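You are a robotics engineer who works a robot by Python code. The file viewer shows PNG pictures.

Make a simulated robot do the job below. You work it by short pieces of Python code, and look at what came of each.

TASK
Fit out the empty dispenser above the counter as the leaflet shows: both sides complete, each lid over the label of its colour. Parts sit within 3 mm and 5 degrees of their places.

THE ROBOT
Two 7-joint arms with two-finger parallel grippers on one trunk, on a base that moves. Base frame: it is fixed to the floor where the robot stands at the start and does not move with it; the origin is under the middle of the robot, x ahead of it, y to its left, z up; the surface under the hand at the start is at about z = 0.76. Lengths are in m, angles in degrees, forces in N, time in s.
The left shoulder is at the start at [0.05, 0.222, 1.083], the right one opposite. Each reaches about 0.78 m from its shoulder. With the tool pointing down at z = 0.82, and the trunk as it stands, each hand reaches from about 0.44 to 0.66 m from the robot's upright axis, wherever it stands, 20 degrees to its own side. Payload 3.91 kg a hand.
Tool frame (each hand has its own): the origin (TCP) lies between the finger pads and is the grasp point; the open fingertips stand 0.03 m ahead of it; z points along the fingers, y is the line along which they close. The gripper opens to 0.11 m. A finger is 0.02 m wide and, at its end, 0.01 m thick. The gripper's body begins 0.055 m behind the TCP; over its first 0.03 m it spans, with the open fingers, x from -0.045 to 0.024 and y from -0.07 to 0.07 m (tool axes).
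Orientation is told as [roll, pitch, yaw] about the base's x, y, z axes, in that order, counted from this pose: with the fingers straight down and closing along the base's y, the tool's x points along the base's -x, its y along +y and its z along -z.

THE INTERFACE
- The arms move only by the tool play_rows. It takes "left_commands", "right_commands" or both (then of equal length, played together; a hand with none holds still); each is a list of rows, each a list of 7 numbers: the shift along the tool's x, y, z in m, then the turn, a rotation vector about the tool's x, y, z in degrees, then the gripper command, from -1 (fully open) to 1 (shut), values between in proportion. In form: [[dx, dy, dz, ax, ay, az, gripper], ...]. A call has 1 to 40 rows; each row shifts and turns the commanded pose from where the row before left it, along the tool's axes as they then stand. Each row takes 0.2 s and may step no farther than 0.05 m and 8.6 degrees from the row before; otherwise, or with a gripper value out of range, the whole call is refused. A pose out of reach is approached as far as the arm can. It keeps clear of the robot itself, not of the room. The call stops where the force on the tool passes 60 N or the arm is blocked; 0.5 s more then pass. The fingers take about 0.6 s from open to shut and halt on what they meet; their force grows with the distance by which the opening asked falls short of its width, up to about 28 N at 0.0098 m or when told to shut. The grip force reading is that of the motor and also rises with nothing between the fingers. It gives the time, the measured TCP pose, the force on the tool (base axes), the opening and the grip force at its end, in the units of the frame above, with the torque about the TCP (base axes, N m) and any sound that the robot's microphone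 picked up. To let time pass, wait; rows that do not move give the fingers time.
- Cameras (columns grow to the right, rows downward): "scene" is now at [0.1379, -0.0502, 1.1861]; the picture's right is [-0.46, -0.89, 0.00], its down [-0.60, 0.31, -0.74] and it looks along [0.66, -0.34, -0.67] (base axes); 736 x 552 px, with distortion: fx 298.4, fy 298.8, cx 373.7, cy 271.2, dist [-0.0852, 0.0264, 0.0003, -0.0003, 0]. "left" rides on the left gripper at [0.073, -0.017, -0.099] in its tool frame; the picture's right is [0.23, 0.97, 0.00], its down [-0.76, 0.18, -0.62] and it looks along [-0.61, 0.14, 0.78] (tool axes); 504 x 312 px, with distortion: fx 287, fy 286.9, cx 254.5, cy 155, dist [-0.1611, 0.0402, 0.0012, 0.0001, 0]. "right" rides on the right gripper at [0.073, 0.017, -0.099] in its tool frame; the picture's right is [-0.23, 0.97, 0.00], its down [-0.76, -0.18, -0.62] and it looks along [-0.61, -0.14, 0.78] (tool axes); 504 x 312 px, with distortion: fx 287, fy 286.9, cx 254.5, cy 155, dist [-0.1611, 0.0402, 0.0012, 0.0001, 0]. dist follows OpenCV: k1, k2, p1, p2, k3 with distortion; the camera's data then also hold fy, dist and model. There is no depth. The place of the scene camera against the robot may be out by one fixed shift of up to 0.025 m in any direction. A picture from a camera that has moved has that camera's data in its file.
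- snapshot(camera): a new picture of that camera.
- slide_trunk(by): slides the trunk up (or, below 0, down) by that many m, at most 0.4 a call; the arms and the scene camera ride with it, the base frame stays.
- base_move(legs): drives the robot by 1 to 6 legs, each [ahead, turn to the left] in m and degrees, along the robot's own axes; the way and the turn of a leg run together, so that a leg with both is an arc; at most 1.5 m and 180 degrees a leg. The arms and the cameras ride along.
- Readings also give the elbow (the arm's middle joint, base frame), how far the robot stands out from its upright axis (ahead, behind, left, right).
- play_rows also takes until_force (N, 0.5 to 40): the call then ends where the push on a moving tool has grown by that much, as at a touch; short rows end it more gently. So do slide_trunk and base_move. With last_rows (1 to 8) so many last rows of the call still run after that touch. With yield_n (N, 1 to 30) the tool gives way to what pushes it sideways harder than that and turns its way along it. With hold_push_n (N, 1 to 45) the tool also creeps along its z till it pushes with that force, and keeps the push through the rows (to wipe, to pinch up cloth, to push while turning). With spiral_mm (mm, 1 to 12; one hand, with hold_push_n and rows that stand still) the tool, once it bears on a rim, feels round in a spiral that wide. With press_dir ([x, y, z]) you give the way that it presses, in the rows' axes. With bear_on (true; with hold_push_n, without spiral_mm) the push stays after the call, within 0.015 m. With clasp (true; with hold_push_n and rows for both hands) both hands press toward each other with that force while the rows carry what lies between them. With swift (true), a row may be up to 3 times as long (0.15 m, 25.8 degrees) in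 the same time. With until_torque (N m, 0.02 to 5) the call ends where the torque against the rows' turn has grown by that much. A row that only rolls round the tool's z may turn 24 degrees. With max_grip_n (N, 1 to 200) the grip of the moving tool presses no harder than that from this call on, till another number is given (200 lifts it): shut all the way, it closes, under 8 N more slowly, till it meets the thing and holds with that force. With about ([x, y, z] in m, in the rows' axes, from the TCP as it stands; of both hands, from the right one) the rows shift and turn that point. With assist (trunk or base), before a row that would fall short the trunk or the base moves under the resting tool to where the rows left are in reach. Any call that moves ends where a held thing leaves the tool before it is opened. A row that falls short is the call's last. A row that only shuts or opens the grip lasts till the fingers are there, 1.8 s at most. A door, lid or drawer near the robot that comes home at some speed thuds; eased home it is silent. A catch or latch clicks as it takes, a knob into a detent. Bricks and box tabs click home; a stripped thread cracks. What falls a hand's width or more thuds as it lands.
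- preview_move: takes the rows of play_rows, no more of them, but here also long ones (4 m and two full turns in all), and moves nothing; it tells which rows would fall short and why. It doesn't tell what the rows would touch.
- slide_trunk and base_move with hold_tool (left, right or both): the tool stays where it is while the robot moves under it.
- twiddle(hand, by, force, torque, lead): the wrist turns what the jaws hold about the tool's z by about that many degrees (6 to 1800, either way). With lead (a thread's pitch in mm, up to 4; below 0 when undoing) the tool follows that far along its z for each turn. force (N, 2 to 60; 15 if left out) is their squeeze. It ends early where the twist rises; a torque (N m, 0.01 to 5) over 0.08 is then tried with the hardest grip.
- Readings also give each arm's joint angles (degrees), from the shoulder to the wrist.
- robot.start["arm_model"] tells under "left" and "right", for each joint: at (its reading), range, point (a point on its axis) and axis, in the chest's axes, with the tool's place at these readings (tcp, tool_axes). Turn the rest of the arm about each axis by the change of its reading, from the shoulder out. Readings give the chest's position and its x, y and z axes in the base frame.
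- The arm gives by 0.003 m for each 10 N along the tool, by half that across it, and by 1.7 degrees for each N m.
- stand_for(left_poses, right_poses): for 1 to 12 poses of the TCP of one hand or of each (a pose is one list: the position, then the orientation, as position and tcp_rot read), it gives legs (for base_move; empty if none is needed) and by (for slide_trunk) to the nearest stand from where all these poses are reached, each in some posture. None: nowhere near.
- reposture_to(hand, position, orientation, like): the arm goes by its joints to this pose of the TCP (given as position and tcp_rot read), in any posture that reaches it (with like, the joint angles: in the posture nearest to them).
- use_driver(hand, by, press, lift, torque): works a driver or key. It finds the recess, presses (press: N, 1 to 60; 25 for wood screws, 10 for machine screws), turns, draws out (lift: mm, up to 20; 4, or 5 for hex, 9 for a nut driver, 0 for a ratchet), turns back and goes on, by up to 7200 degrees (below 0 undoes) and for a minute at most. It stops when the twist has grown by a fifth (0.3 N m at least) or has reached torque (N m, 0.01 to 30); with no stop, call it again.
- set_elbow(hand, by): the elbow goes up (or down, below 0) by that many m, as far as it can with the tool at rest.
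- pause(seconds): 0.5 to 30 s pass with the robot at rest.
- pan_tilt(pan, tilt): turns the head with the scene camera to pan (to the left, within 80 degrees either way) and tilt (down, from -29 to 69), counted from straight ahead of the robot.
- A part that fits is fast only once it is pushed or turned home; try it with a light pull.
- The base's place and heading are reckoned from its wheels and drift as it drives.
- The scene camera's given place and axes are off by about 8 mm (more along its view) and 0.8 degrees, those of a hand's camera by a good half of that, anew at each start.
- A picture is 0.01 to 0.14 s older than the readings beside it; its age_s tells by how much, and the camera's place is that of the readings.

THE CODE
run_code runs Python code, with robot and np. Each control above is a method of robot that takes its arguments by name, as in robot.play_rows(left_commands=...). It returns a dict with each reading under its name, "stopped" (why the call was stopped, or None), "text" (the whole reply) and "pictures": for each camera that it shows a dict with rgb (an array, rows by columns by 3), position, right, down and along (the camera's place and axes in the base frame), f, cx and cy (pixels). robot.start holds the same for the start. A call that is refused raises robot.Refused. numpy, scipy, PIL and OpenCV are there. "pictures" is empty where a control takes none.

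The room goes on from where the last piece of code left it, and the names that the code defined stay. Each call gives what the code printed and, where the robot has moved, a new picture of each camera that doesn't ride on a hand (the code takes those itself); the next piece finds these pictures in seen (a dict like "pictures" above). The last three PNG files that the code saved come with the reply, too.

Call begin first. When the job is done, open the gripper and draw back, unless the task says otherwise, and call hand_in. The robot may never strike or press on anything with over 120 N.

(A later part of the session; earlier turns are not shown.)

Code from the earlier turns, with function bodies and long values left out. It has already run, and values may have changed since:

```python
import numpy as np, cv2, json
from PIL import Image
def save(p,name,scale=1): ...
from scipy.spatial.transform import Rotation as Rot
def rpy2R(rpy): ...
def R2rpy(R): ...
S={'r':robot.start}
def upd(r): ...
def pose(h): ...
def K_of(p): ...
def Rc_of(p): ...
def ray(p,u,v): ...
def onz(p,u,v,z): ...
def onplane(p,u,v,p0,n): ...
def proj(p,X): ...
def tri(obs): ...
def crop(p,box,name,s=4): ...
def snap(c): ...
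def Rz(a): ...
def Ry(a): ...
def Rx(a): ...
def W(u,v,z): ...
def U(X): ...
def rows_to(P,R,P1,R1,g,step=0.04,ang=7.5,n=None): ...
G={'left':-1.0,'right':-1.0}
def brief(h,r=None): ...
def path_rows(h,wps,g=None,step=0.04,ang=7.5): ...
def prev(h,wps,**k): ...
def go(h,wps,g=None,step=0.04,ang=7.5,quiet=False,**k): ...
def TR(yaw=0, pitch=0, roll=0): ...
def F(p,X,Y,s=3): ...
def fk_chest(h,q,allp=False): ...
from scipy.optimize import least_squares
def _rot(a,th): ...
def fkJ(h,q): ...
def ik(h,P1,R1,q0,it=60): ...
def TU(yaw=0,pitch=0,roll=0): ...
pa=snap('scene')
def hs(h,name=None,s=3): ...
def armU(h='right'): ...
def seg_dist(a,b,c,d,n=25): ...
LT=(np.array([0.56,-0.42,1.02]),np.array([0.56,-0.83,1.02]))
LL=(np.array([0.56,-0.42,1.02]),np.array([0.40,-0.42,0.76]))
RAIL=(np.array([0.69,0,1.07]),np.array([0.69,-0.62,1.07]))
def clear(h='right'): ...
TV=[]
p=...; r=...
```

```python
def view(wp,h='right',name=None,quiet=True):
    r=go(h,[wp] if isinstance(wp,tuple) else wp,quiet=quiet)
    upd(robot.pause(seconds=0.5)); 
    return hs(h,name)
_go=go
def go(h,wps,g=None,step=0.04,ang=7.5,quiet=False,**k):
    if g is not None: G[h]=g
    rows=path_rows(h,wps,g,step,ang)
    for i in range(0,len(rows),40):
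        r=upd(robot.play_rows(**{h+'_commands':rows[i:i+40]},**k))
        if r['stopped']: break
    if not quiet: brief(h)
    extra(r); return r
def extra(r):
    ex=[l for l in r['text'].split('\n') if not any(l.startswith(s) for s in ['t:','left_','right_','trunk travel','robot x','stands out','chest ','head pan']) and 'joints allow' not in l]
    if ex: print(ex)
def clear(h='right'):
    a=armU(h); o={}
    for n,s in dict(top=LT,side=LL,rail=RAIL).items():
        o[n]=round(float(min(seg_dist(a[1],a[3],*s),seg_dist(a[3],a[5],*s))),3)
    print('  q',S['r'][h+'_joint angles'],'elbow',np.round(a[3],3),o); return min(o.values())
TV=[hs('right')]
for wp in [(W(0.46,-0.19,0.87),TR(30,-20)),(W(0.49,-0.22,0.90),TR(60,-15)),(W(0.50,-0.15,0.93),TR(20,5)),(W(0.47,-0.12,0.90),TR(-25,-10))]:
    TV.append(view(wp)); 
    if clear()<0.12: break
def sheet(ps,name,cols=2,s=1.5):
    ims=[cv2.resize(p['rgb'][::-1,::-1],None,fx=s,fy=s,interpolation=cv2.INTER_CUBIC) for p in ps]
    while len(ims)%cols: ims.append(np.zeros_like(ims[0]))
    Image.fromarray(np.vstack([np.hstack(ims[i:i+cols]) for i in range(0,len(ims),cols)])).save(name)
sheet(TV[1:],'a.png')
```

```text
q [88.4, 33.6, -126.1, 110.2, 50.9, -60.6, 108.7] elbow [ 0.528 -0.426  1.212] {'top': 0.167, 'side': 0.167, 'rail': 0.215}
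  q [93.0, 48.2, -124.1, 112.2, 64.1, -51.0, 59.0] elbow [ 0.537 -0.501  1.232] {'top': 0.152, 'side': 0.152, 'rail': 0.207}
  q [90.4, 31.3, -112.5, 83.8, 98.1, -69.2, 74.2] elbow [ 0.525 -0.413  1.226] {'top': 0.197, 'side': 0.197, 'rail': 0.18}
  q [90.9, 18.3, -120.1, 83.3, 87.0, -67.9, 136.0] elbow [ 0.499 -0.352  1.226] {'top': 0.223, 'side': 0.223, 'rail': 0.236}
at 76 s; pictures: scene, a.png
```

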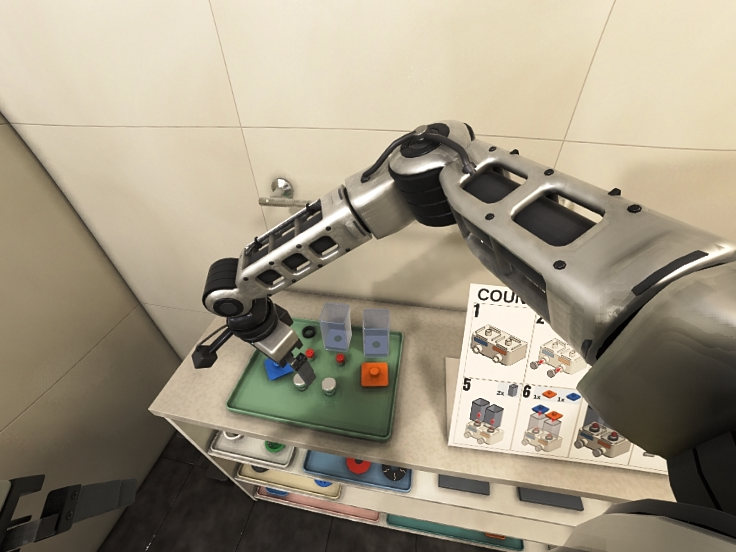

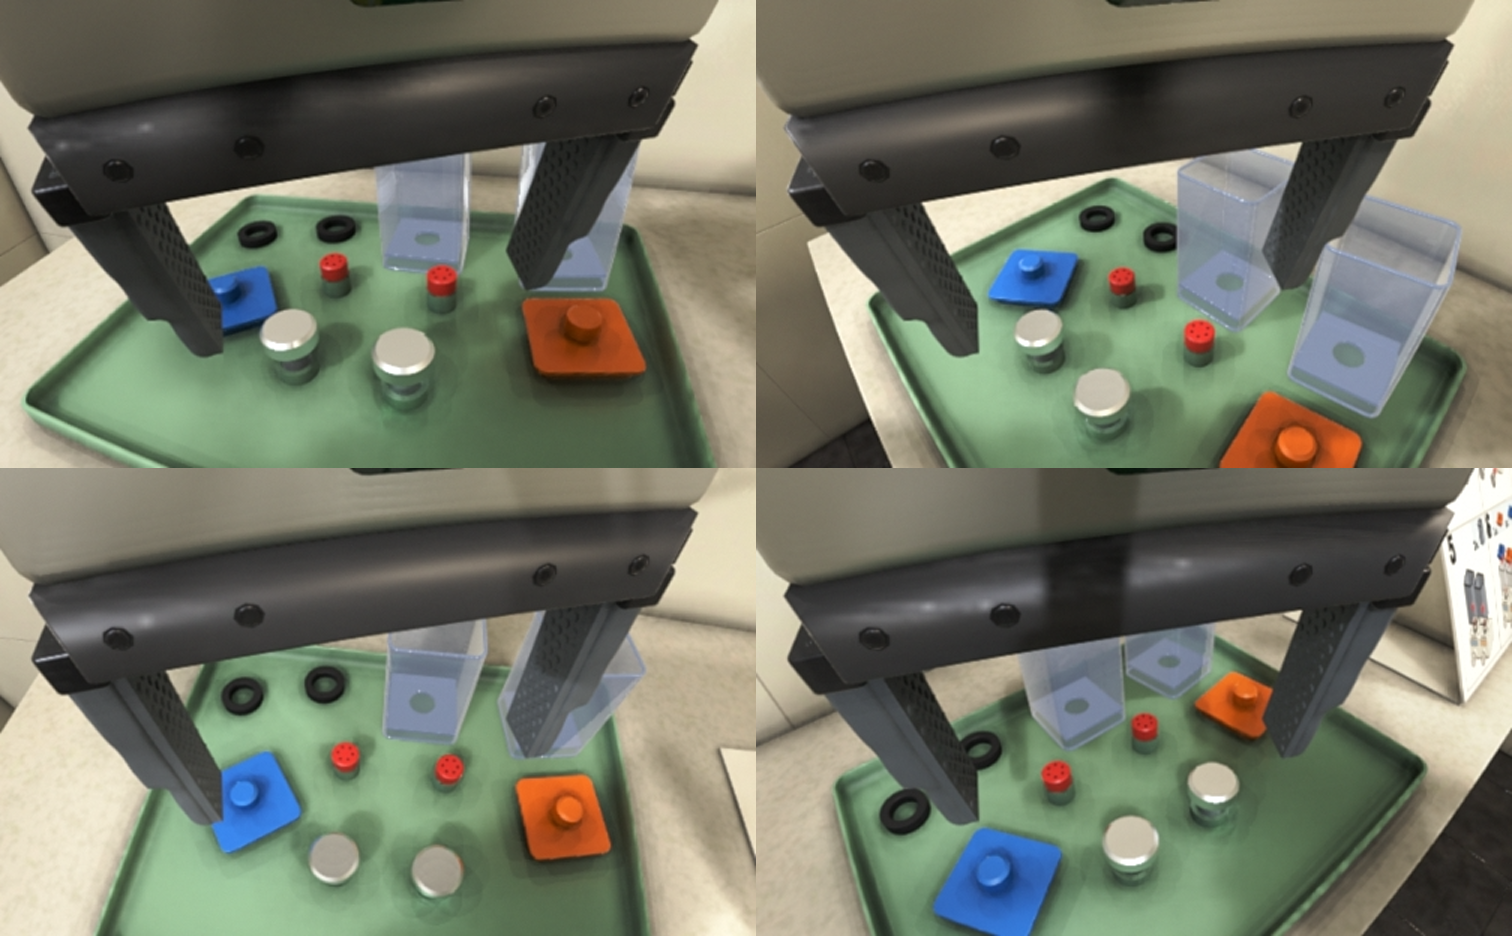

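```python
for wp in [(W(0.45,-0.15,0.88),TR(0,-15,20)),(W(0.45,-0.15,0.88),TR(10,-15,-20)),(W(0.43,-0.16,0.86),TR(10,-40)),(W(0.42,-0.16,0.82),TR(10,-50))]:
    TV.append(view(wp)); 
    if clear()<0.13:
        upd(robot.set_elbow(hand='right',by=0.06)); clear()
sheet(TV[5:],'a.png')
save({'rgb':TV[-1]['rgb'][::-1,::-1][100:312,120:380]},'b.png',5)
```

```text
q [86.5, 33.9, -122.3, 109.3, 44.9, -54.0, 138.6] elbow [ 0.528 -0.428  1.205] {'top': 0.165, 'side': 0.165, 'rail': 0.211}
  q [87.5, 11.1, -122.4, 81.8, 83.9, -80.3, 110.7] elbow [ 0.478 -0.321  1.208] {'top': 0.227, 'side': 0.227, 'rail': 0.252}
  q [80.6, 14.0, -126.1, 102.7, 41.2, -86.1, 142.3] elbow [ 0.485 -0.337  1.172] {'top': 0.189, 'side': 0.189, 'rail': 0.23}
  q [68.7, 9.9, -125.6, 94.8, 28.0, -95.1, 144.5] elbow [ 0.457 -0.334  1.114] {'top': 0.164, 'side': 0.164, 'rail': 0.237}
at 83 s; pictures: scene, a.png, b.png
```

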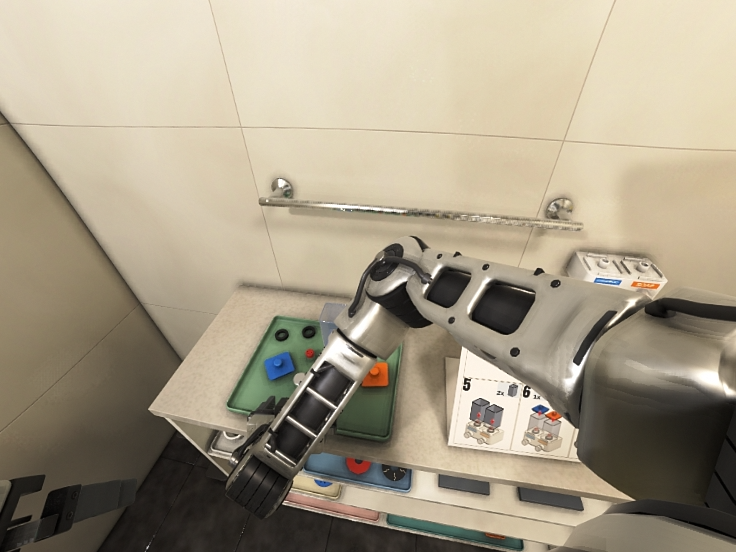

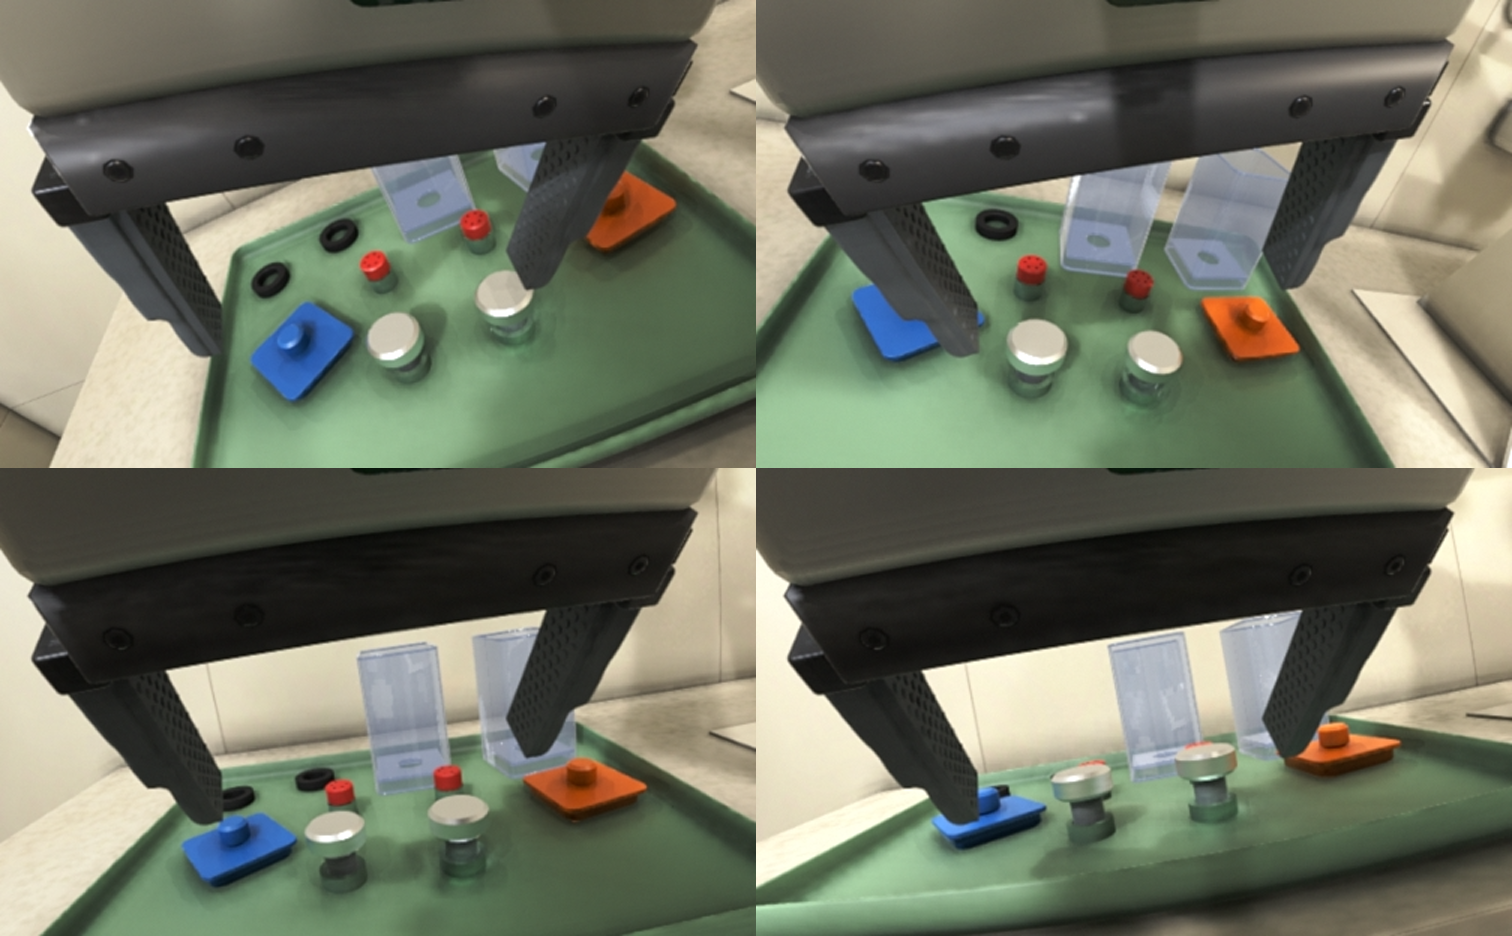

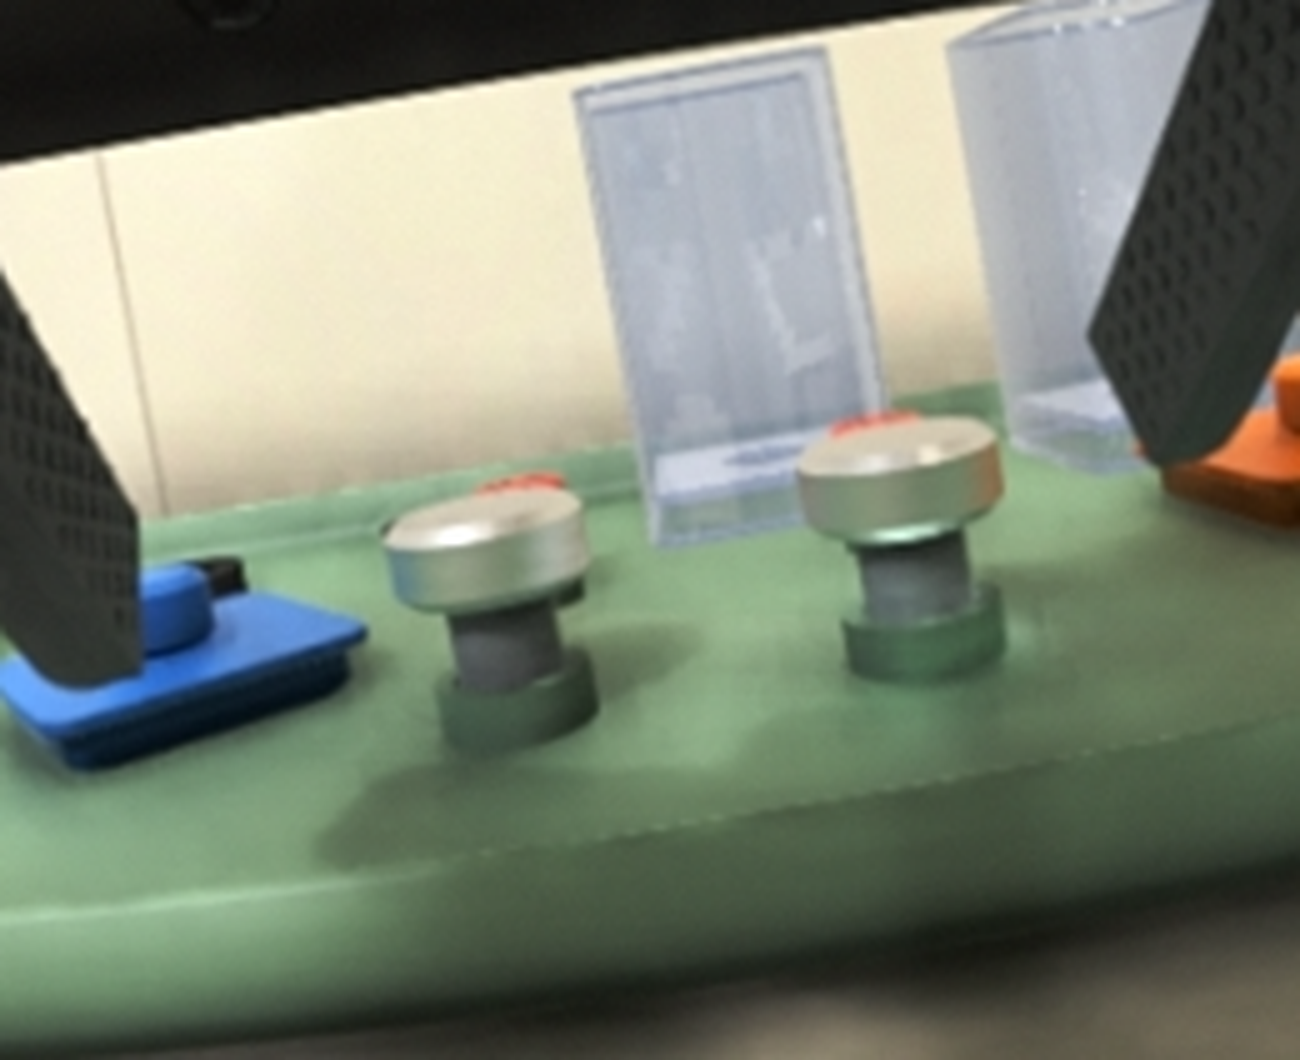

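```python
from scipy import ndimage as ndi
def up(p,s=4): return cv2.resize(p['rgb'],None,fx=s,fy=s,interpolation=cv2.INTER_CUBIC).astype(float)
def blob(p,uv,kind,rad,s=4):
    u,v=uv; x0,y0=int(u-rad),int(v-rad)
    if x0<0 or y0<0 or x0+2*rad>504 or y0+2*rad>312: return None
    im=cv2.resize(p['rgb'][y0:y0+2*rad,x0:x0+2*rad],None,fx=s,fy=s,interpolation=cv2.INTER_CUBIC).astype(float)
    R_,G_,B_=im[...,0],im[...,1],im[...,2]
    if kind=='red': m=(R_-G_>35)&(G_<0.62*R_)
    elif kind=='ring':
        bg=np.percentile(G_,75); m=G_<(bg+np.percentile(G_,5))/2
    elif kind=='btn': m=(R_>G_-2)&(R_>140)&(B_>110)
    elif kind=='hole': m=(B_-G_)<(np.percentile(B_-G_,3)+np.percentile(B_-G_,70))/2
    m=ndi.binary_opening(m,iterations=2); m=ndi.binary_fill_holes(m)
    l,n=ndi.label(m); best=None
    for i in range(1,n+1):
        yy,xx=np.nonzero(l==i)
        if len(xx)<20*s*s or xx.min()==0 or yy.min()==0 or xx.max()==m.shape[1]-1 or yy.max()==m.shape[0]-1: continue
        c=np.array([(xx.mean()+.5)/s-.5+x0,(yy.mean()+.5)/s-.5+y0]); d=np.linalg.norm(c-uv)
        if best is None or d<best[0]: best=(d,c,len(xx)/s/s)
    return best
def F15(p,X,Y): return F(p,X%756,Y%468,1.5)
init={'v1':[F15(TV[1],334,267),F15(TV[2],1122,280),F15(TV[3],345,757),F15(TV[4],1056,775)],
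'v2':[F15(TV[1],442,280),F15(TV[2],1199,335),F15(TV[3],449,769),F15(TV[4],1144,727)],
'r1':[F15(TV[1],257,234),F15(TV[2],1097,218),F15(TV[3],242,696),F15(TV[4],904,811)],
'r2':[F15(TV[1],335,228),F15(TV[3],324,684),F15(TV[5],339,235),F15(TV[6],996,225)],
'b1':[F15(TV[1],289,329),F15(TV[2],1038,328),F15(TV[3],334,858),F15(TV[4],1130,840)],
'b2':[F15(TV[1],403,350),F15(TV[2],1102,392),F15(TV[3],437,871),F15(TV[4],1213,782)],
'h1':[F15(TV[1],427,239),F15(TV[2],1229,282),F15(TV[3],422,702),F15(TV[4],1077,706)],
'h2':[F15(TV[2],1348,354),F15(TV[4],1168,661),F15(TV[6],1208,258)]}
PT={}
for n,o in init.items():
    X,e=tri(o); PT[n]=X; print(n,U(X),np.round(e,4))
kinds={'v':('red',0.019),'r':('ring',0.024),'b':('btn',0.024),'h':('hole',0.015)}
OBS=[]
for i,p in enumerate(TV[:8]):
    for n,X in PT.items():
        k,rr=kinds[n[0]]; d=np.dot(X-p['position'],p['along']); uv=proj(p,X)[0]
        b=blob(p,uv,k,int(rr*287/d)+2)
        if b and b[0]<5: OBS.append((i,n,b[1],b[2]*(d/287)**2*1e6))
for o in OBS: print(o[0],o[1],np.round(o[2],1),round(o[3]),end='; ')
```

```text
v1 [ 0.5584 -0.1281  0.7807] [0.0005 0.0015 0.0014 0.001 ]
v2 [ 0.5574 -0.1961  0.7812] [0.0008 0.0015 0.0005 0.002 ]
r1 [ 0.6071 -0.039   0.7644] [0.0008 0.0014 0.0015 0.0011]
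r2 [ 0.6238 -0.1004  0.766 ] [0.0013 0.0011 0.0024 0.0018]
b1 [ 0.4902 -0.1327  0.7921] [0.0013 0.0017 0.0016 0.0014]
b2 [ 0.4896 -0.1906  0.7925] [0.0012 0.0018 0.0015 0.0015]
h1 [ 0.6128 -0.1764  0.7726] [0.0002 0.0012 0.0011 0.002 ]
h2 [ 0.6094 -0.2655  0.7736] [0.0018 0.0014 0.0011]
0 v1 [301.8  97.1] 261; 0 v2 [233.6 110.3] 260; 0 r2 [326.3 121.3] 650; 0 b1 [291.7  49.9] 413; 0 b2 [217.4  65.7] 411; 0 h1 [262.8 131.5] 127; 0 h2 [189.7 144.6] 111; 1 v1 [280.8 133.3] 245; 1 v2 [209.  124.4] 260; 1 r1 [331.6 154.7] 571; 1 r2 [278.7 158.7] 613; 1 b1 [311.4  92. ] 363; 1 b2 [234.4  77.1] 391; 1 h1 [218.6 151.8] 107; 2 v1 [259.7 124.3] 247; 2 v2 [207.9  87.3] 263; 2 r1 [275.7 165.5] 631; 2 r2 [233.6 153. ] 585; 2 b1 [315.5  92.8] 380; 2 b2 [272.8  49.8] 434; 2 h1 [187.6 123.1] 154; 2 h2 [108.4  74.5] 166; 3 v1 [273.1 118.9] 283; 3 v2 [203.9 110.6] 278; 3 r1 [341.3 159.7] 853; 3 r2 [285.9 167.4] 842; 3 b1 [280.4  51.8] 495; 3 b2 [211.7  43.1] 502; 3 h1 [221.9 154.6] 204; 4 v1 [302.8 105.8] 270; 4 v2 [244.3 138.7] 267; 4 b1 [253.8  63.4] 474; 4 b2 [198.4 102.2] 438; 4 h1 [289.7 152.3] 148; 4 h2 [228.5 182.1] 124; 5 v1 [253.4 134.4] 261; 5 v2 [186.5 161.6] 264; 5 r1 [322.7 124.5] 629; 5 r2 [277.  154.4] 650; 5 b1 [241.4  87.6] 407; 5 b2 [168.2 115.1] 393; 5 h1 [217.3 178.1] 120; 6 v1 [319.7 131.7] 248; 6 v2 [248.3 122.3] 237; 6 r2 [343.  161.5] 626; 6 b1 [315.4  83.6] 402; 6 b2 [236.8  76.5] 394; 6 h1 [275.1 150.6] 107; 6 h2 [202.3 139.2] 97; 7 v1 [277.2  95.4] 241; 7 v2 [205.  104.7] 228; 7 b1 [280.2  72.6] 251; 7 b2 [197.9  83.8] 248;
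at 83 s; pictures: none, as the robot has not moved
```

```python
Rn=Rot.from_matrix(np.array([p['R'].T@Rc_of(p) for p in TV])).mean().as_matrix(); tn=np.mean([p['R'].T@(p['position']-p['P']) for p in TV],0)
print(Rn,tn,np.std([p['R'].T@(p['position']-p['P']) for p in TV],0))
def orth(M):
    u,s,vt=np.linalg.svd(M); return u@vt
def corr(p,x,mode='cam'):
    if mode=='cam': Rc=orth(Rc_of(p)); o=np.array(p['position']); Rt=Rc@Rn.T
    else: Rt=p['R']; Rc=Rt@Rn; o=p['P']+Rt@tn
    o=o+Rt@x[:3]; Rc=Rt@Rot.from_rotvec(x[3:6]).as_matrix()@Rn
    q=dict(p); q.update(position=o,right=Rc[:,0],down=Rc[:,1],along=Rc[:,2]); return q
names=list(PT)
def res(x,mode):
    cs=[corr(p,x,mode) for p in TV]; X=x[6:].reshape(-1,3)
    return np.concatenate([proj(cs[i],X[names.index(n)])[0]-uv for i,n,uv,a in OBS])
def toolcam(x):
    Rc=Rot.from_rotvec(x[3:6]).as_matrix()@Rn; q=dict(TV[0]); q.update(position=tn+x[:3],right=Rc[:,0],down=Rc[:,1],along=Rc[:,2]); return q
for mode in ['cam','tcp']:
    x0=np.r_[np.zeros(6),np.concatenate([PT[n] for n in names])]
    s=least_squares(res,x0,args=(mode,),loss='soft_l1',f_scale=0.7,x_scale=0.001)
    e=res(s.x,mode); cov=np.linalg.inv(s.jac.T@s.jac)*np.mean(e**2)
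    print(mode,'rms',np.sqrt(np.mean(e**2)),s.x[:3]*1000,np.degrees(s.x[3:6]),'sd',np.sqrt(np.diag(cov))[:6]*1000)
    for n,X in zip(names,s.x[6:].reshape(-1,3)): print('  ',n,U(X))
    tc=toolcam(s.x)
    for X,Y,y in [(442,607,.055),(444,703,.055),(1014,500,-.055),(1052,577,-.055)]:
        print('   finger',onplane(*F(tc,X,Y),[0,y,0],[0,1,0])*1000)
    if mode=='cam': XC=s.x.copy()
```

```text
[[-0.2265 -0.7621 -0.6066]
 [ 0.974  -0.1773 -0.1409]
 [-0.0002 -0.6227  0.7824]] [ 0.0732  0.0163 -0.0993] [0.0008 0.001  0.0008]
cam rms 0.4511038282789932 [  5.9562   1.1659 -11.6364] [-0.0842 -0.1995 -0.7629] sd [1.3403 1.337  0.9873 3.6437 3.7262 4.2519]
   v1 [ 0.5586 -0.1244  0.7823]
   v2 [ 0.5591 -0.1956  0.7821]
   r1 [ 0.6091 -0.0306  0.7647]
   r2 [ 0.6282 -0.0953  0.7665]
   b1 [ 0.4875 -0.13    0.7943]
   b2 [ 0.4879 -0.1908  0.7943]
   h1 [ 0.6171 -0.174   0.773 ]
   h2 [ 0.6162 -0.2676  0.7729]
   finger [-5.2257 55.     21.2648]
   finger [13.3889 55.     21.5164]
   finger [ -7.0194 -55.      23.3874]
   finger [ 11.2428 -55.      23.3967]
tcp rms 0.7364119694838821 [ 2.7987  0.4197 -8.0657] [-0.2807  0.0679 -0.6431] sd [2.3498 2.2392 1.9404 6.2426 6.9499 7.8956]
   v1 [ 0.5579 -0.1247  0.7823]
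   v2 [ 0.5583 -0.1946  0.782 ]
   r1 [ 0.6074 -0.033   0.7648]
   r2 [ 0.6248 -0.0971  0.7677]
   b1 [ 0.488  -0.1303  0.7945]
   b2 [ 0.4883 -0.1898  0.7941]
   h1 [ 0.6153 -0.1736  0.7728]
   h2 [ 0.6144 -0.2653  0.7727]
   finger [-8.8848 55.     26.7524]
   finger [10.0314 55.     26.7787]
   finger [ -8.8435 -55.      26.735 ]
   finger [  9.2656 -55.      26.7294]
at 83 s; pictures: none, as the robot has not moved
```

```python
r=go('right',[(W(0.42,-0.17,0.95),TR(10,-35)),(W(0.47,-0.25,1.12),TR(10,-45))]); clear()
def grip(h,w,n=4,**k):
    g=float(np.clip(1-2*w/0.11,-1,1)); G[h]=g
    r=upd(robot.play_rows(**{h+'_commands':[[0,0,0,0,0,0,g]]*n},**k)); extra(r); return r
FV=[]
for w in [0.11,0.06,0.03]:
    r=grip('right',w); FV.append(hs('right')); print(r['right_grip_width'],r['right_finger_force'])
def zoom(p,c,half,s):
    # flipped crop centred on flipped-pixel c
    im=p['rgb'][::-1,::-1]; x0,y0=int(c[0]-half[0]),int(c[1]-half[1])
    return cv2.resize(im[y0:y0+2*half[1],x0:x0+2*half[0]],None,fx=s,fy=s,interpolation=cv2.INTER_CUBIC)
Image.fromarray(np.vstack([zoom(p,(245,205),(125,45),6) for p in FV])).save('a.png')
```

```text
right t 85.7 U [ 0.469 -0.247  1.121] rpy [-0.1, -45.0, -2.2] F [0.0, -0.4, -0.2] T [0.04, -0.02, 0.02] w 0.1101 gf 0.1 stop None
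  q [113.7, 42.8, -107.5, 137.7, 64.6, -103.6, 125.0] elbow [ 0.523 -0.483  1.319] {'top': 0.295, 'side': 0.295, 'rail': 0.3}
0.1101 0.0
0.0601 0.2
0.0302 0.0
at 89 s; pictures: scene, a.png
```

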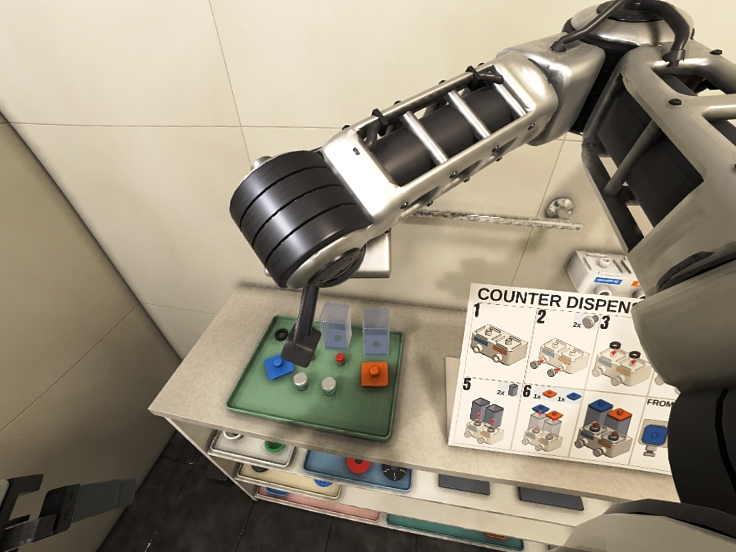

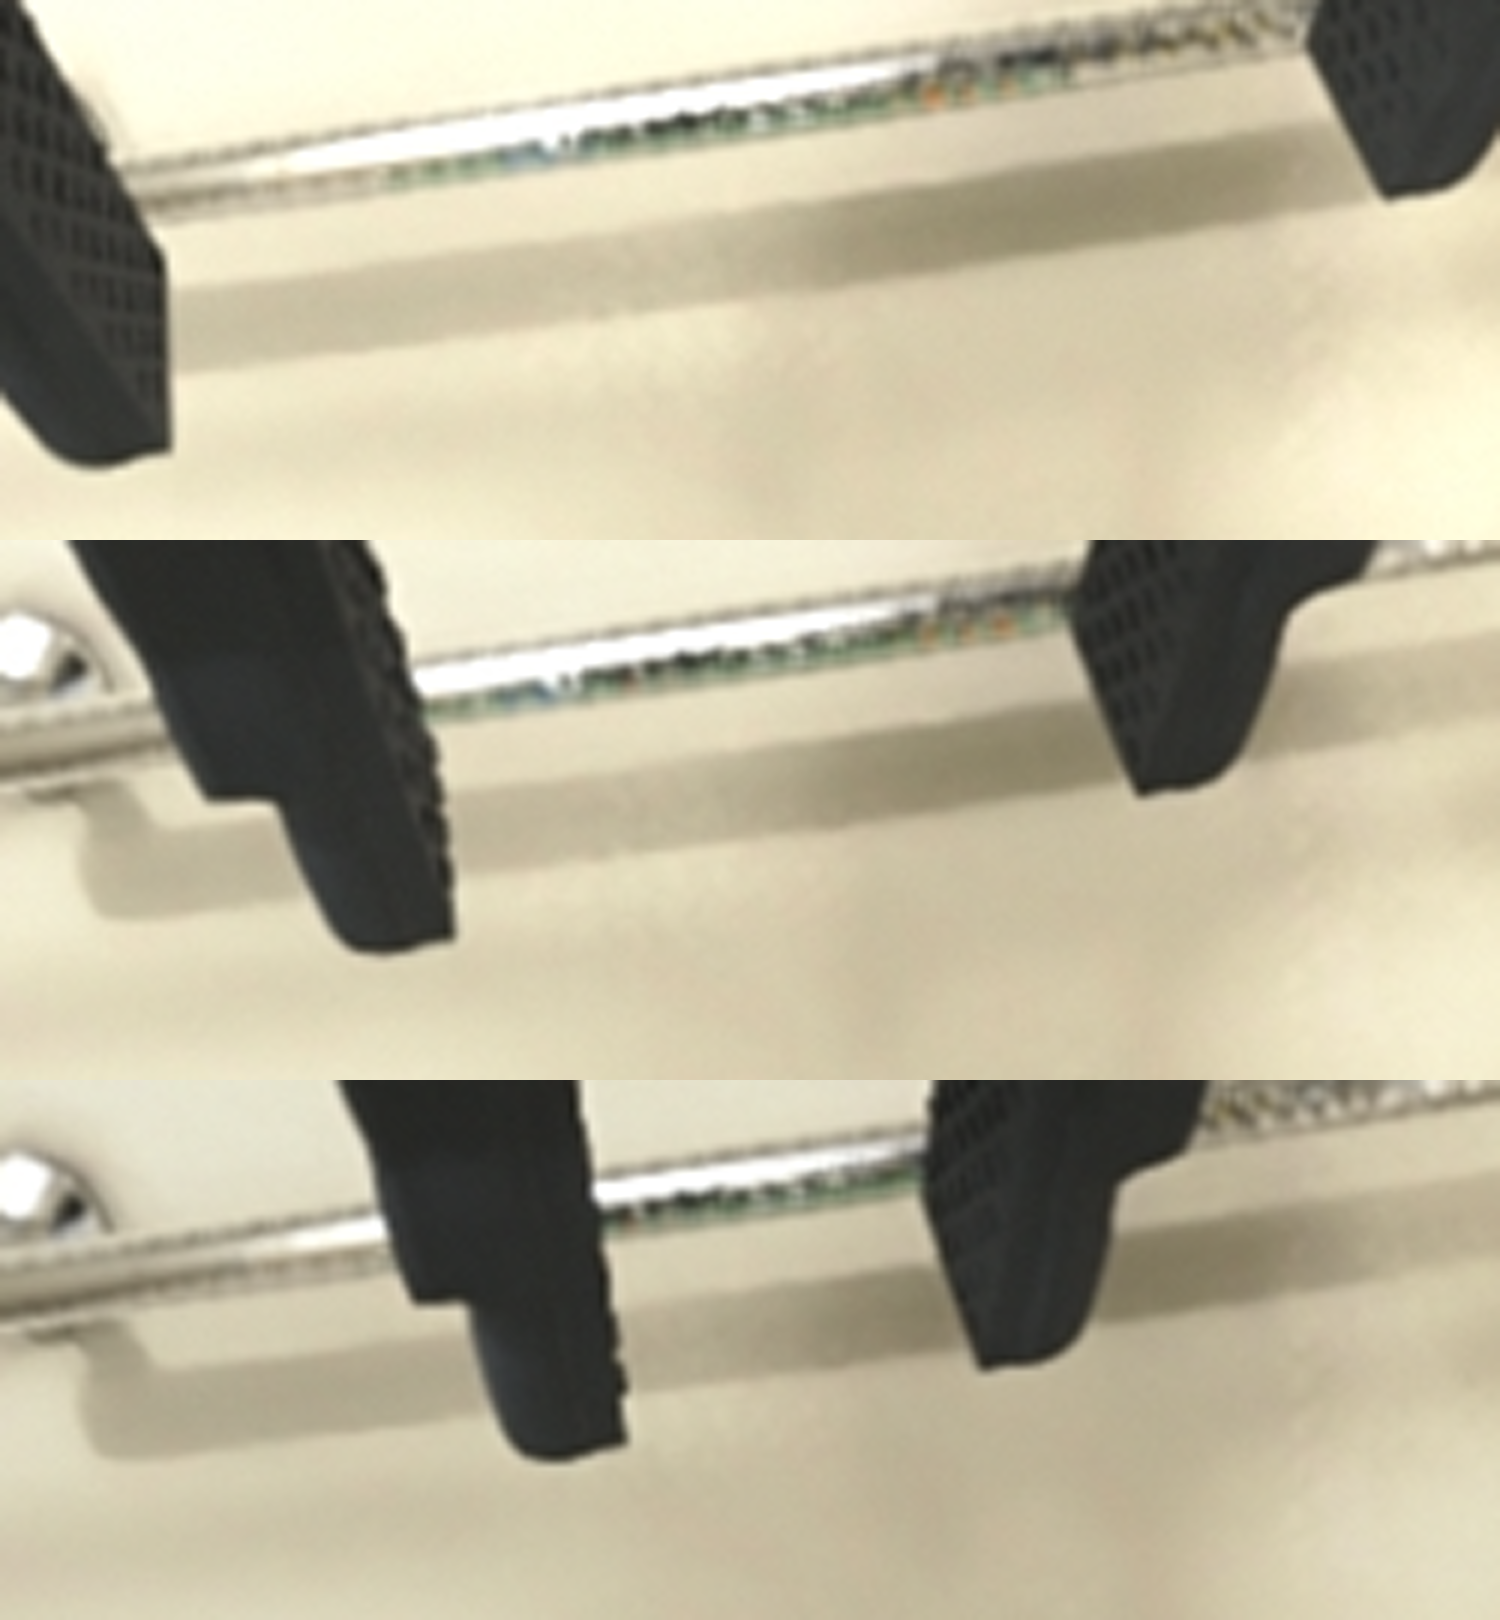

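```python
def Z(X,Y,o=(120,160),s=6): return np.array([503-(o[0]+(X+.5)/s-.5),311-(o[1]+(Y+.5)/s-.5)])
FO=[(-1,.05505,Z(165,259)),(1,.05505,Z(172,451)),(-1,-.05505,Z(1306,40)),(1,-.05505,Z(1388,200)),(1,.03005,Z(456,399)),(-1,-.03005,Z(1070,75)),(1,-.03005,Z(1140,258)),(1,.0151,Z(628,363)),(-1,-.0151,Z(921,108)),(1,-.0151,Z(982,291))]
def res2(x):
    tc=toolcam(x); f=np.concatenate([proj(tc,[sx*x[-2],y,x[-1]])[0]-uv for sx,y,uv in FO])
    return np.r_[res(x[:-2],'cam'),f]
s=least_squares(res2,np.r_[XC,0.0095,0.03],loss='soft_l1',f_scale=0.7,x_scale=0.001)
e=res2(s.x); cov=np.linalg.inv(s.jac.T@s.jac)*np.mean(e**2)
print(np.sqrt(np.mean(e**2)),s.x[:3]*1000,np.degrees(s.x[3:6]),s.x[-2:],'sd',np.sqrt(np.diag(cov))[:6]*1000); print(e[-20:])
XC=s.x[:6].copy()
for n,X in zip(names,s.x[6:-2].reshape(-1,3)): print('  ',n,U(X)); PT[n]=X
grip('right',0.11)
r=go('right',[(W(0.50,-0.45,1.16),TR(0,-25)),(W(0.58,-0.72,1.14),TR(0,-15))]); clear()
DV=[view((W(0.60,-0.74,1.12),TR(0,-15)),name='a.png')]
```

```text
0.5197342675886506 [  1.835    0.856  -10.6304] [-0.2885  0.2439 -0.4405] [0.0098 0.0244] sd [0.5563 0.4627 1.1291 2.2496 3.4346 2.4006]
[-0.0483  1.167   0.2653  0.1094 -0.3507  0.8936 -0.4464 -0.1523 -1.0643
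  0.4347  0.2525 -1.2268  0.4127  0.0251 -1.3506  0.071   0.5923 -0.6419
  0.861  -0.2605]
   v1 [ 0.5585 -0.1247  0.7834]
   v2 [ 0.5588 -0.1949  0.783 ]
   r1 [ 0.6094 -0.0317  0.7647]
   r2 [ 0.6273 -0.0963  0.7672]
   b1 [ 0.4884 -0.13    0.7958]
   b2 [ 0.4886 -0.19    0.7957]
   h1 [ 0.616  -0.1739  0.7738]
   h2 [ 0.6148 -0.2663  0.7733]
right t 91.4 U [ 0.4801 -0.3042  1.1312] rpy [0.2, -39.7, -5.2] F [0.4, 0.1, 0.0] T [0.01, -0.01, 0.01] w 0.11 gf 0.1 stop None
['right hand out of reach, approached as far as the arm can: row 2 (row 2: joint 4 at its end (1 is at the shoulder); short by 0.013 m and 1.0 degrees)']
  q [117.9, 57.2, -106.3, 143.8, 70.5, -102.6, 118.9] elbow [ 0.52  -0.558  1.31 ] {'top': 0.291, 'side': 0.3, 'rail': 0.295}
['right hand out of reach, approached as far as the arm can: row 1 (row 1: joint 4 at its end (1 is at the shoulder); short by 0.035 m and 2.0 degrees)']
at 92 s; pictures: scene, a.png
```

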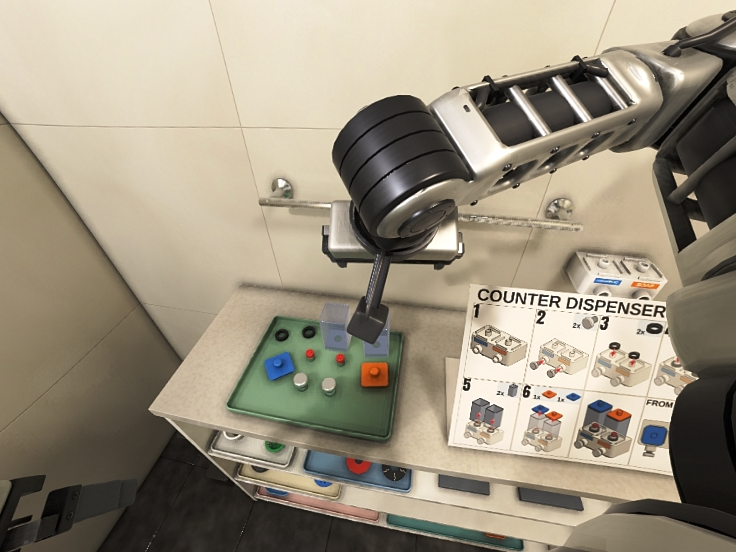

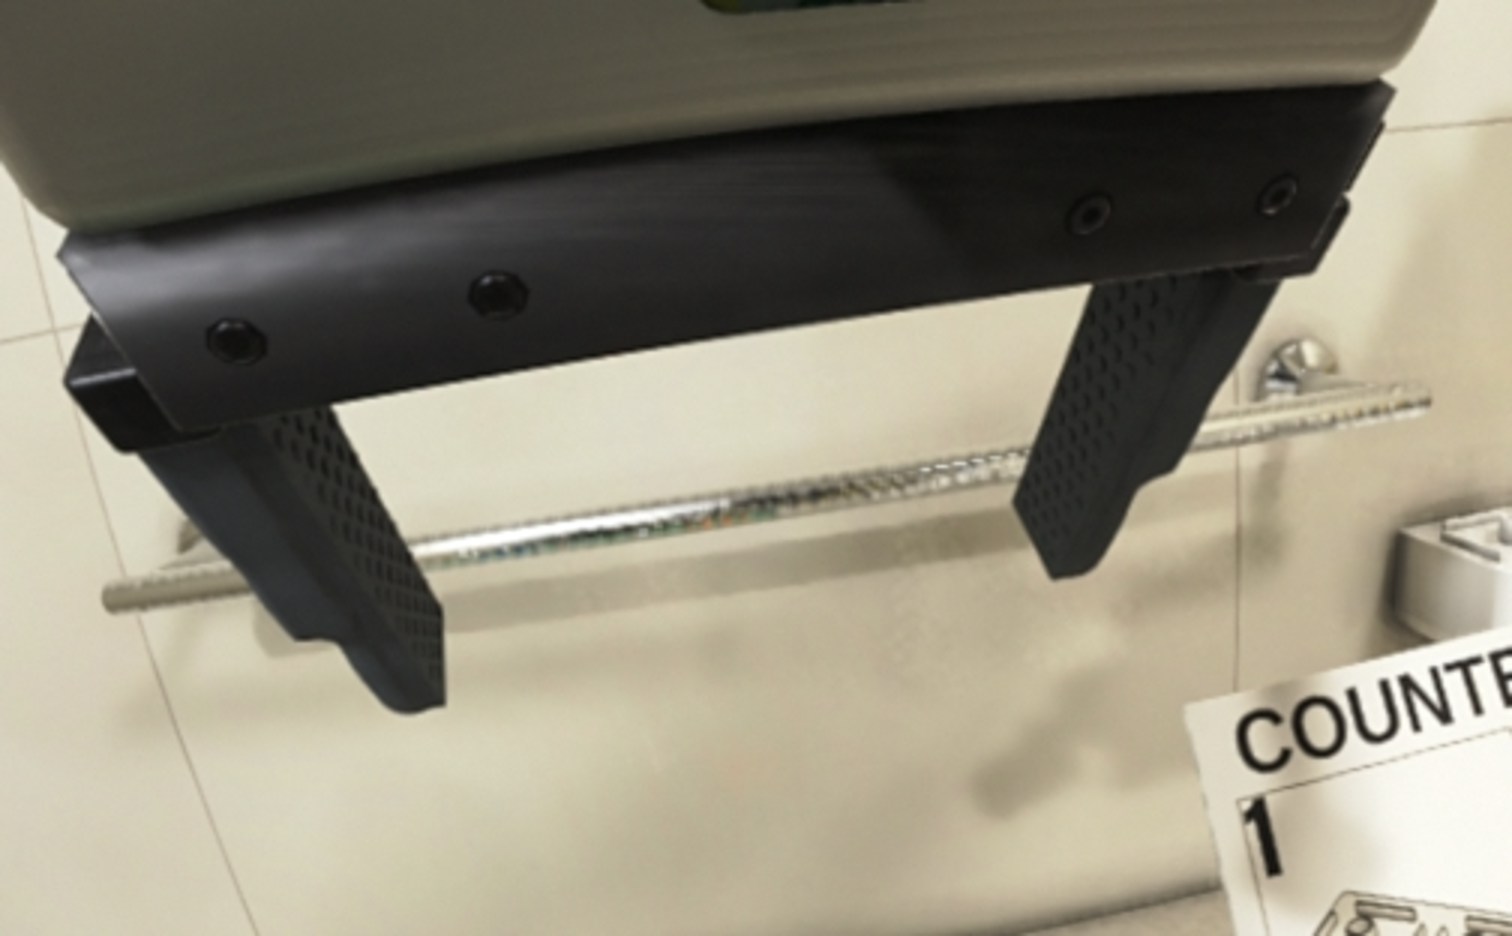

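```python
def go(h,wps,g=None,step=0.04,ang=7.5,quiet=False,check=True,**k):
    if isinstance(wps,tuple): wps=[wps]
    if g is not None: G[h]=g
    rows=path_rows(h,wps,g,step,ang)
    if check and len(rows)<=40:
        t=robot.preview_move(**{h+'_commands':rows})['text']
        if 'every row is in reach' not in t: raise Exception('preview: '+t)
    for i in range(0,len(rows),40):
        r=upd(robot.play_rows(**{h+'_commands':rows[i:i+40]},**k))
        if r['stopped'] or 'out of reach' in r['text']: break
    if not quiet: brief(h)
    extra(r)
    if 'out of reach' in r['text']: raise Exception('fell short')
    return r
r=go('right',[(W(0.57,-0.32,1.14),TR(0,-15)),(W(0.59,-0.50,1.15),TR(0,-15)),(W(0.59,-0.72,1.14),TR(0,-15))]); clear()
DV=[view((W(0.60,-0.74,1.12),TR(0,-15)),name='a.png')]
```

```text
right t 96.4 U [ 0.5898 -0.7202  1.1377] rpy [-0.2, -15.1, -12.6] F [0.0, 0.6, 0.1] T [0.03, 0.0, -0.01] w 0.11 gf 0.1 stop None
  q [98.3, 129.9, -74.8, 106.1, 85.5, -97.9, 18.7] elbow [ 0.282 -0.792  1.213] {'top': 0.286, 'side': 0.393, 'rail': 0.31}
at 98 s; pictures: scene, a.png
```

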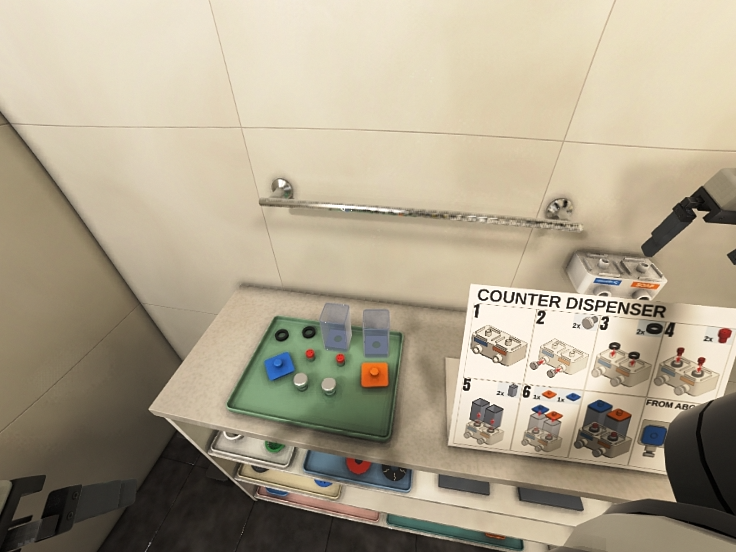

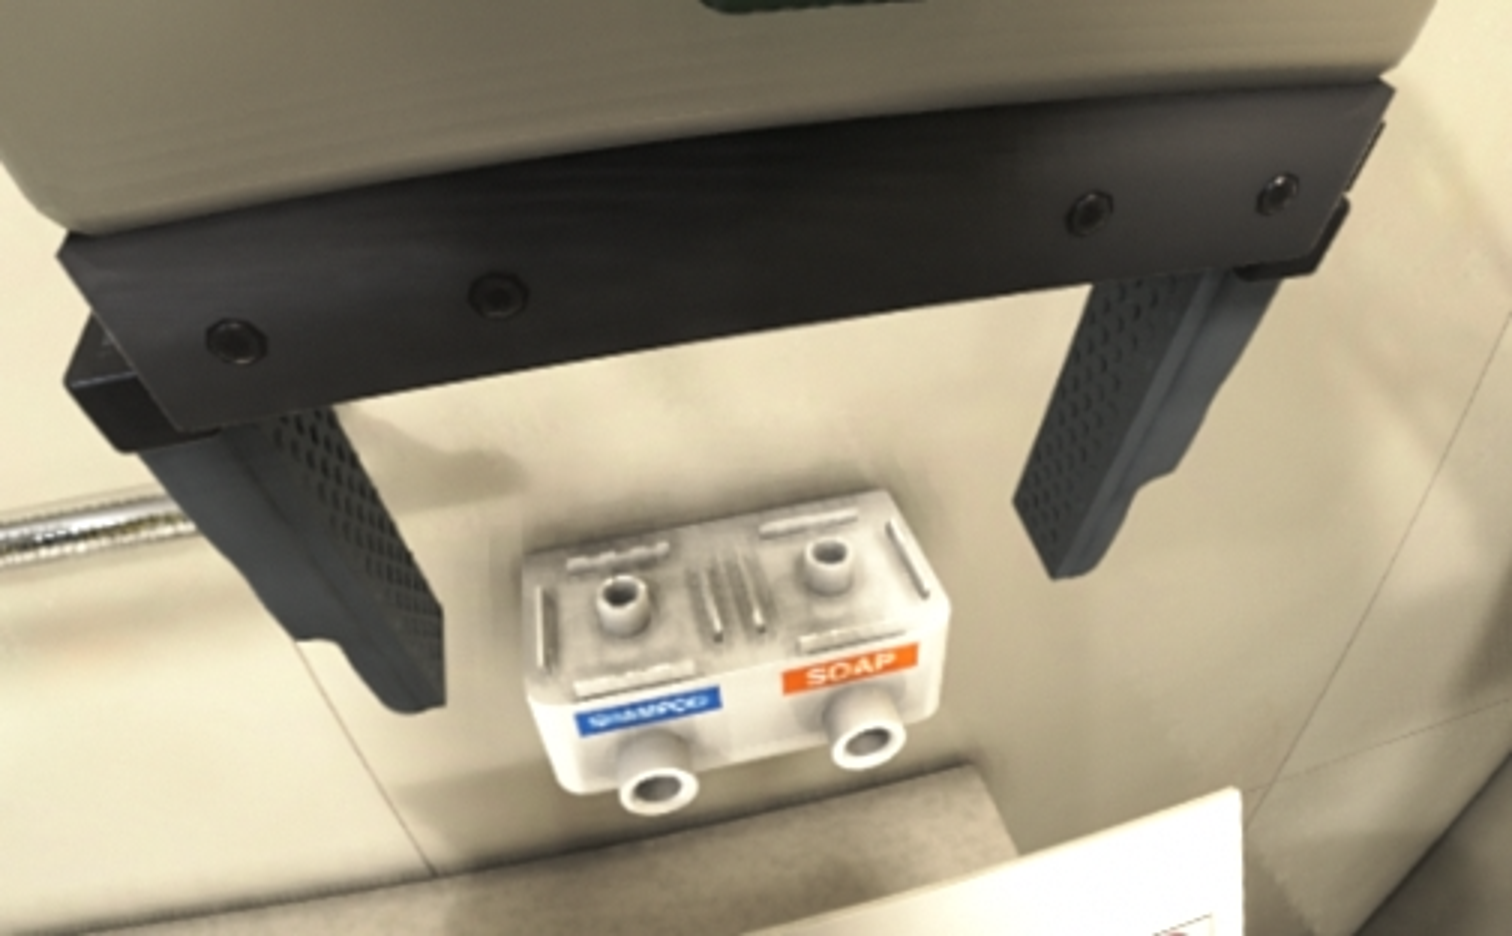

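```python
for wp in [(W(0.63,-0.75,1.07),TR(0,-15)),(W(0.64,-0.78,1.07),TR(25,-10)),(W(0.64,-0.73,1.07),TR(-25,-10)),(W(0.66,-0.75,1.08),TR(0,5)),(W(0.64,-0.75,1.04),TR(0,-8)),(W(0.61,-0.75,1.08),TR(0,-30))]:
    DV.append(view(wp)); brief('right'); clear()
sheet(DV[1:],'a.png')
```

```text
right t 98.8 U [ 0.631  -0.7529  1.0687] rpy [-0.2, -15.0, -12.3] F [0.9, 0.5, -0.2] T [0.03, -0.02, 0.01] w 0.11 gf 0.0 stop None
  q [99.2, 127.0, -88.3, 94.5, 82.1, -84.8, 11.1] elbow [ 0.298 -0.789  1.208] {'top': 0.227, 'side': 0.393, 'rail': 0.251}
right t 100.6 U [ 0.6396 -0.7798  1.0723] rpy [0.2, -10.5, 12.5] F [-0.7, -0.1, -0.3] T [0.02, -0.01, -0.03] w 0.11 gf 0.0 stop None
  q [97.2, 121.8, -86.5, 79.8, 88.8, -89.2, -22.8] elbow [ 0.324 -0.783  1.217] {'top': 0.229, 'side': 0.392, 'rail': 0.269}
right t 102.9 U [ 0.638  -0.7283  1.0678] rpy [-0.5, -10.0, -37.5] F [0.2, -0.8, -0.1] T [0.01, 0.0, 0.04] w 0.11 gf 0.1 stop None
  q [95.2, 120.2, -87.0, 94.1, 80.7, -90.6, 42.6] elbow [ 0.331 -0.781  1.218] {'top': 0.227, 'side': 0.378, 'rail': 0.222}
right t 104.5 U [ 0.6603 -0.7497  1.0811] rpy [0.3, 5.2, -12.5] F [0.4, 0.8, -0.9] T [0.0, -0.03, 0.0] w 0.11 gf 0.0 stop None
  q [90.9, 107.3, -82.1, 68.0, 87.2, -103.2, 5.0] elbow [ 0.391 -0.754  1.23 ] {'top': 0.231, 'side': 0.379, 'rail': 0.238}
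right t 107.0 U [ 0.6405 -0.7505  1.0393] rpy [-0.2, -8.3, -12.2] F [-1.0, 0.2, 0.3] T [0.0, 0.01, 0.02] w 0.11 gf 0.1 stop None
  q [95.3, 121.0, -92.6, 87.1, 85.5, -83.8, 10.3] elbow [ 0.327 -0.782  1.218] {'top': 0.204, 'side': 0.391, 'rail': 0.217}
right t 108.6 U [ 0.6127 -0.75    1.0804] rpy [-0.2, -29.7, -12.3] F [0.4, 0.2, 0.8] T [0.03, -0.01, 0.0] w 0.11 gf 0.1 stop None
  q [101.6, 138.9, -88.7, 108.0, 77.6, -72.3, 13.1] elbow [ 0.238 -0.792  1.191] {'top': 0.229, 'side': 0.393, 'rail': 0.277}
at 109 s; pictures: scene, a.png
```

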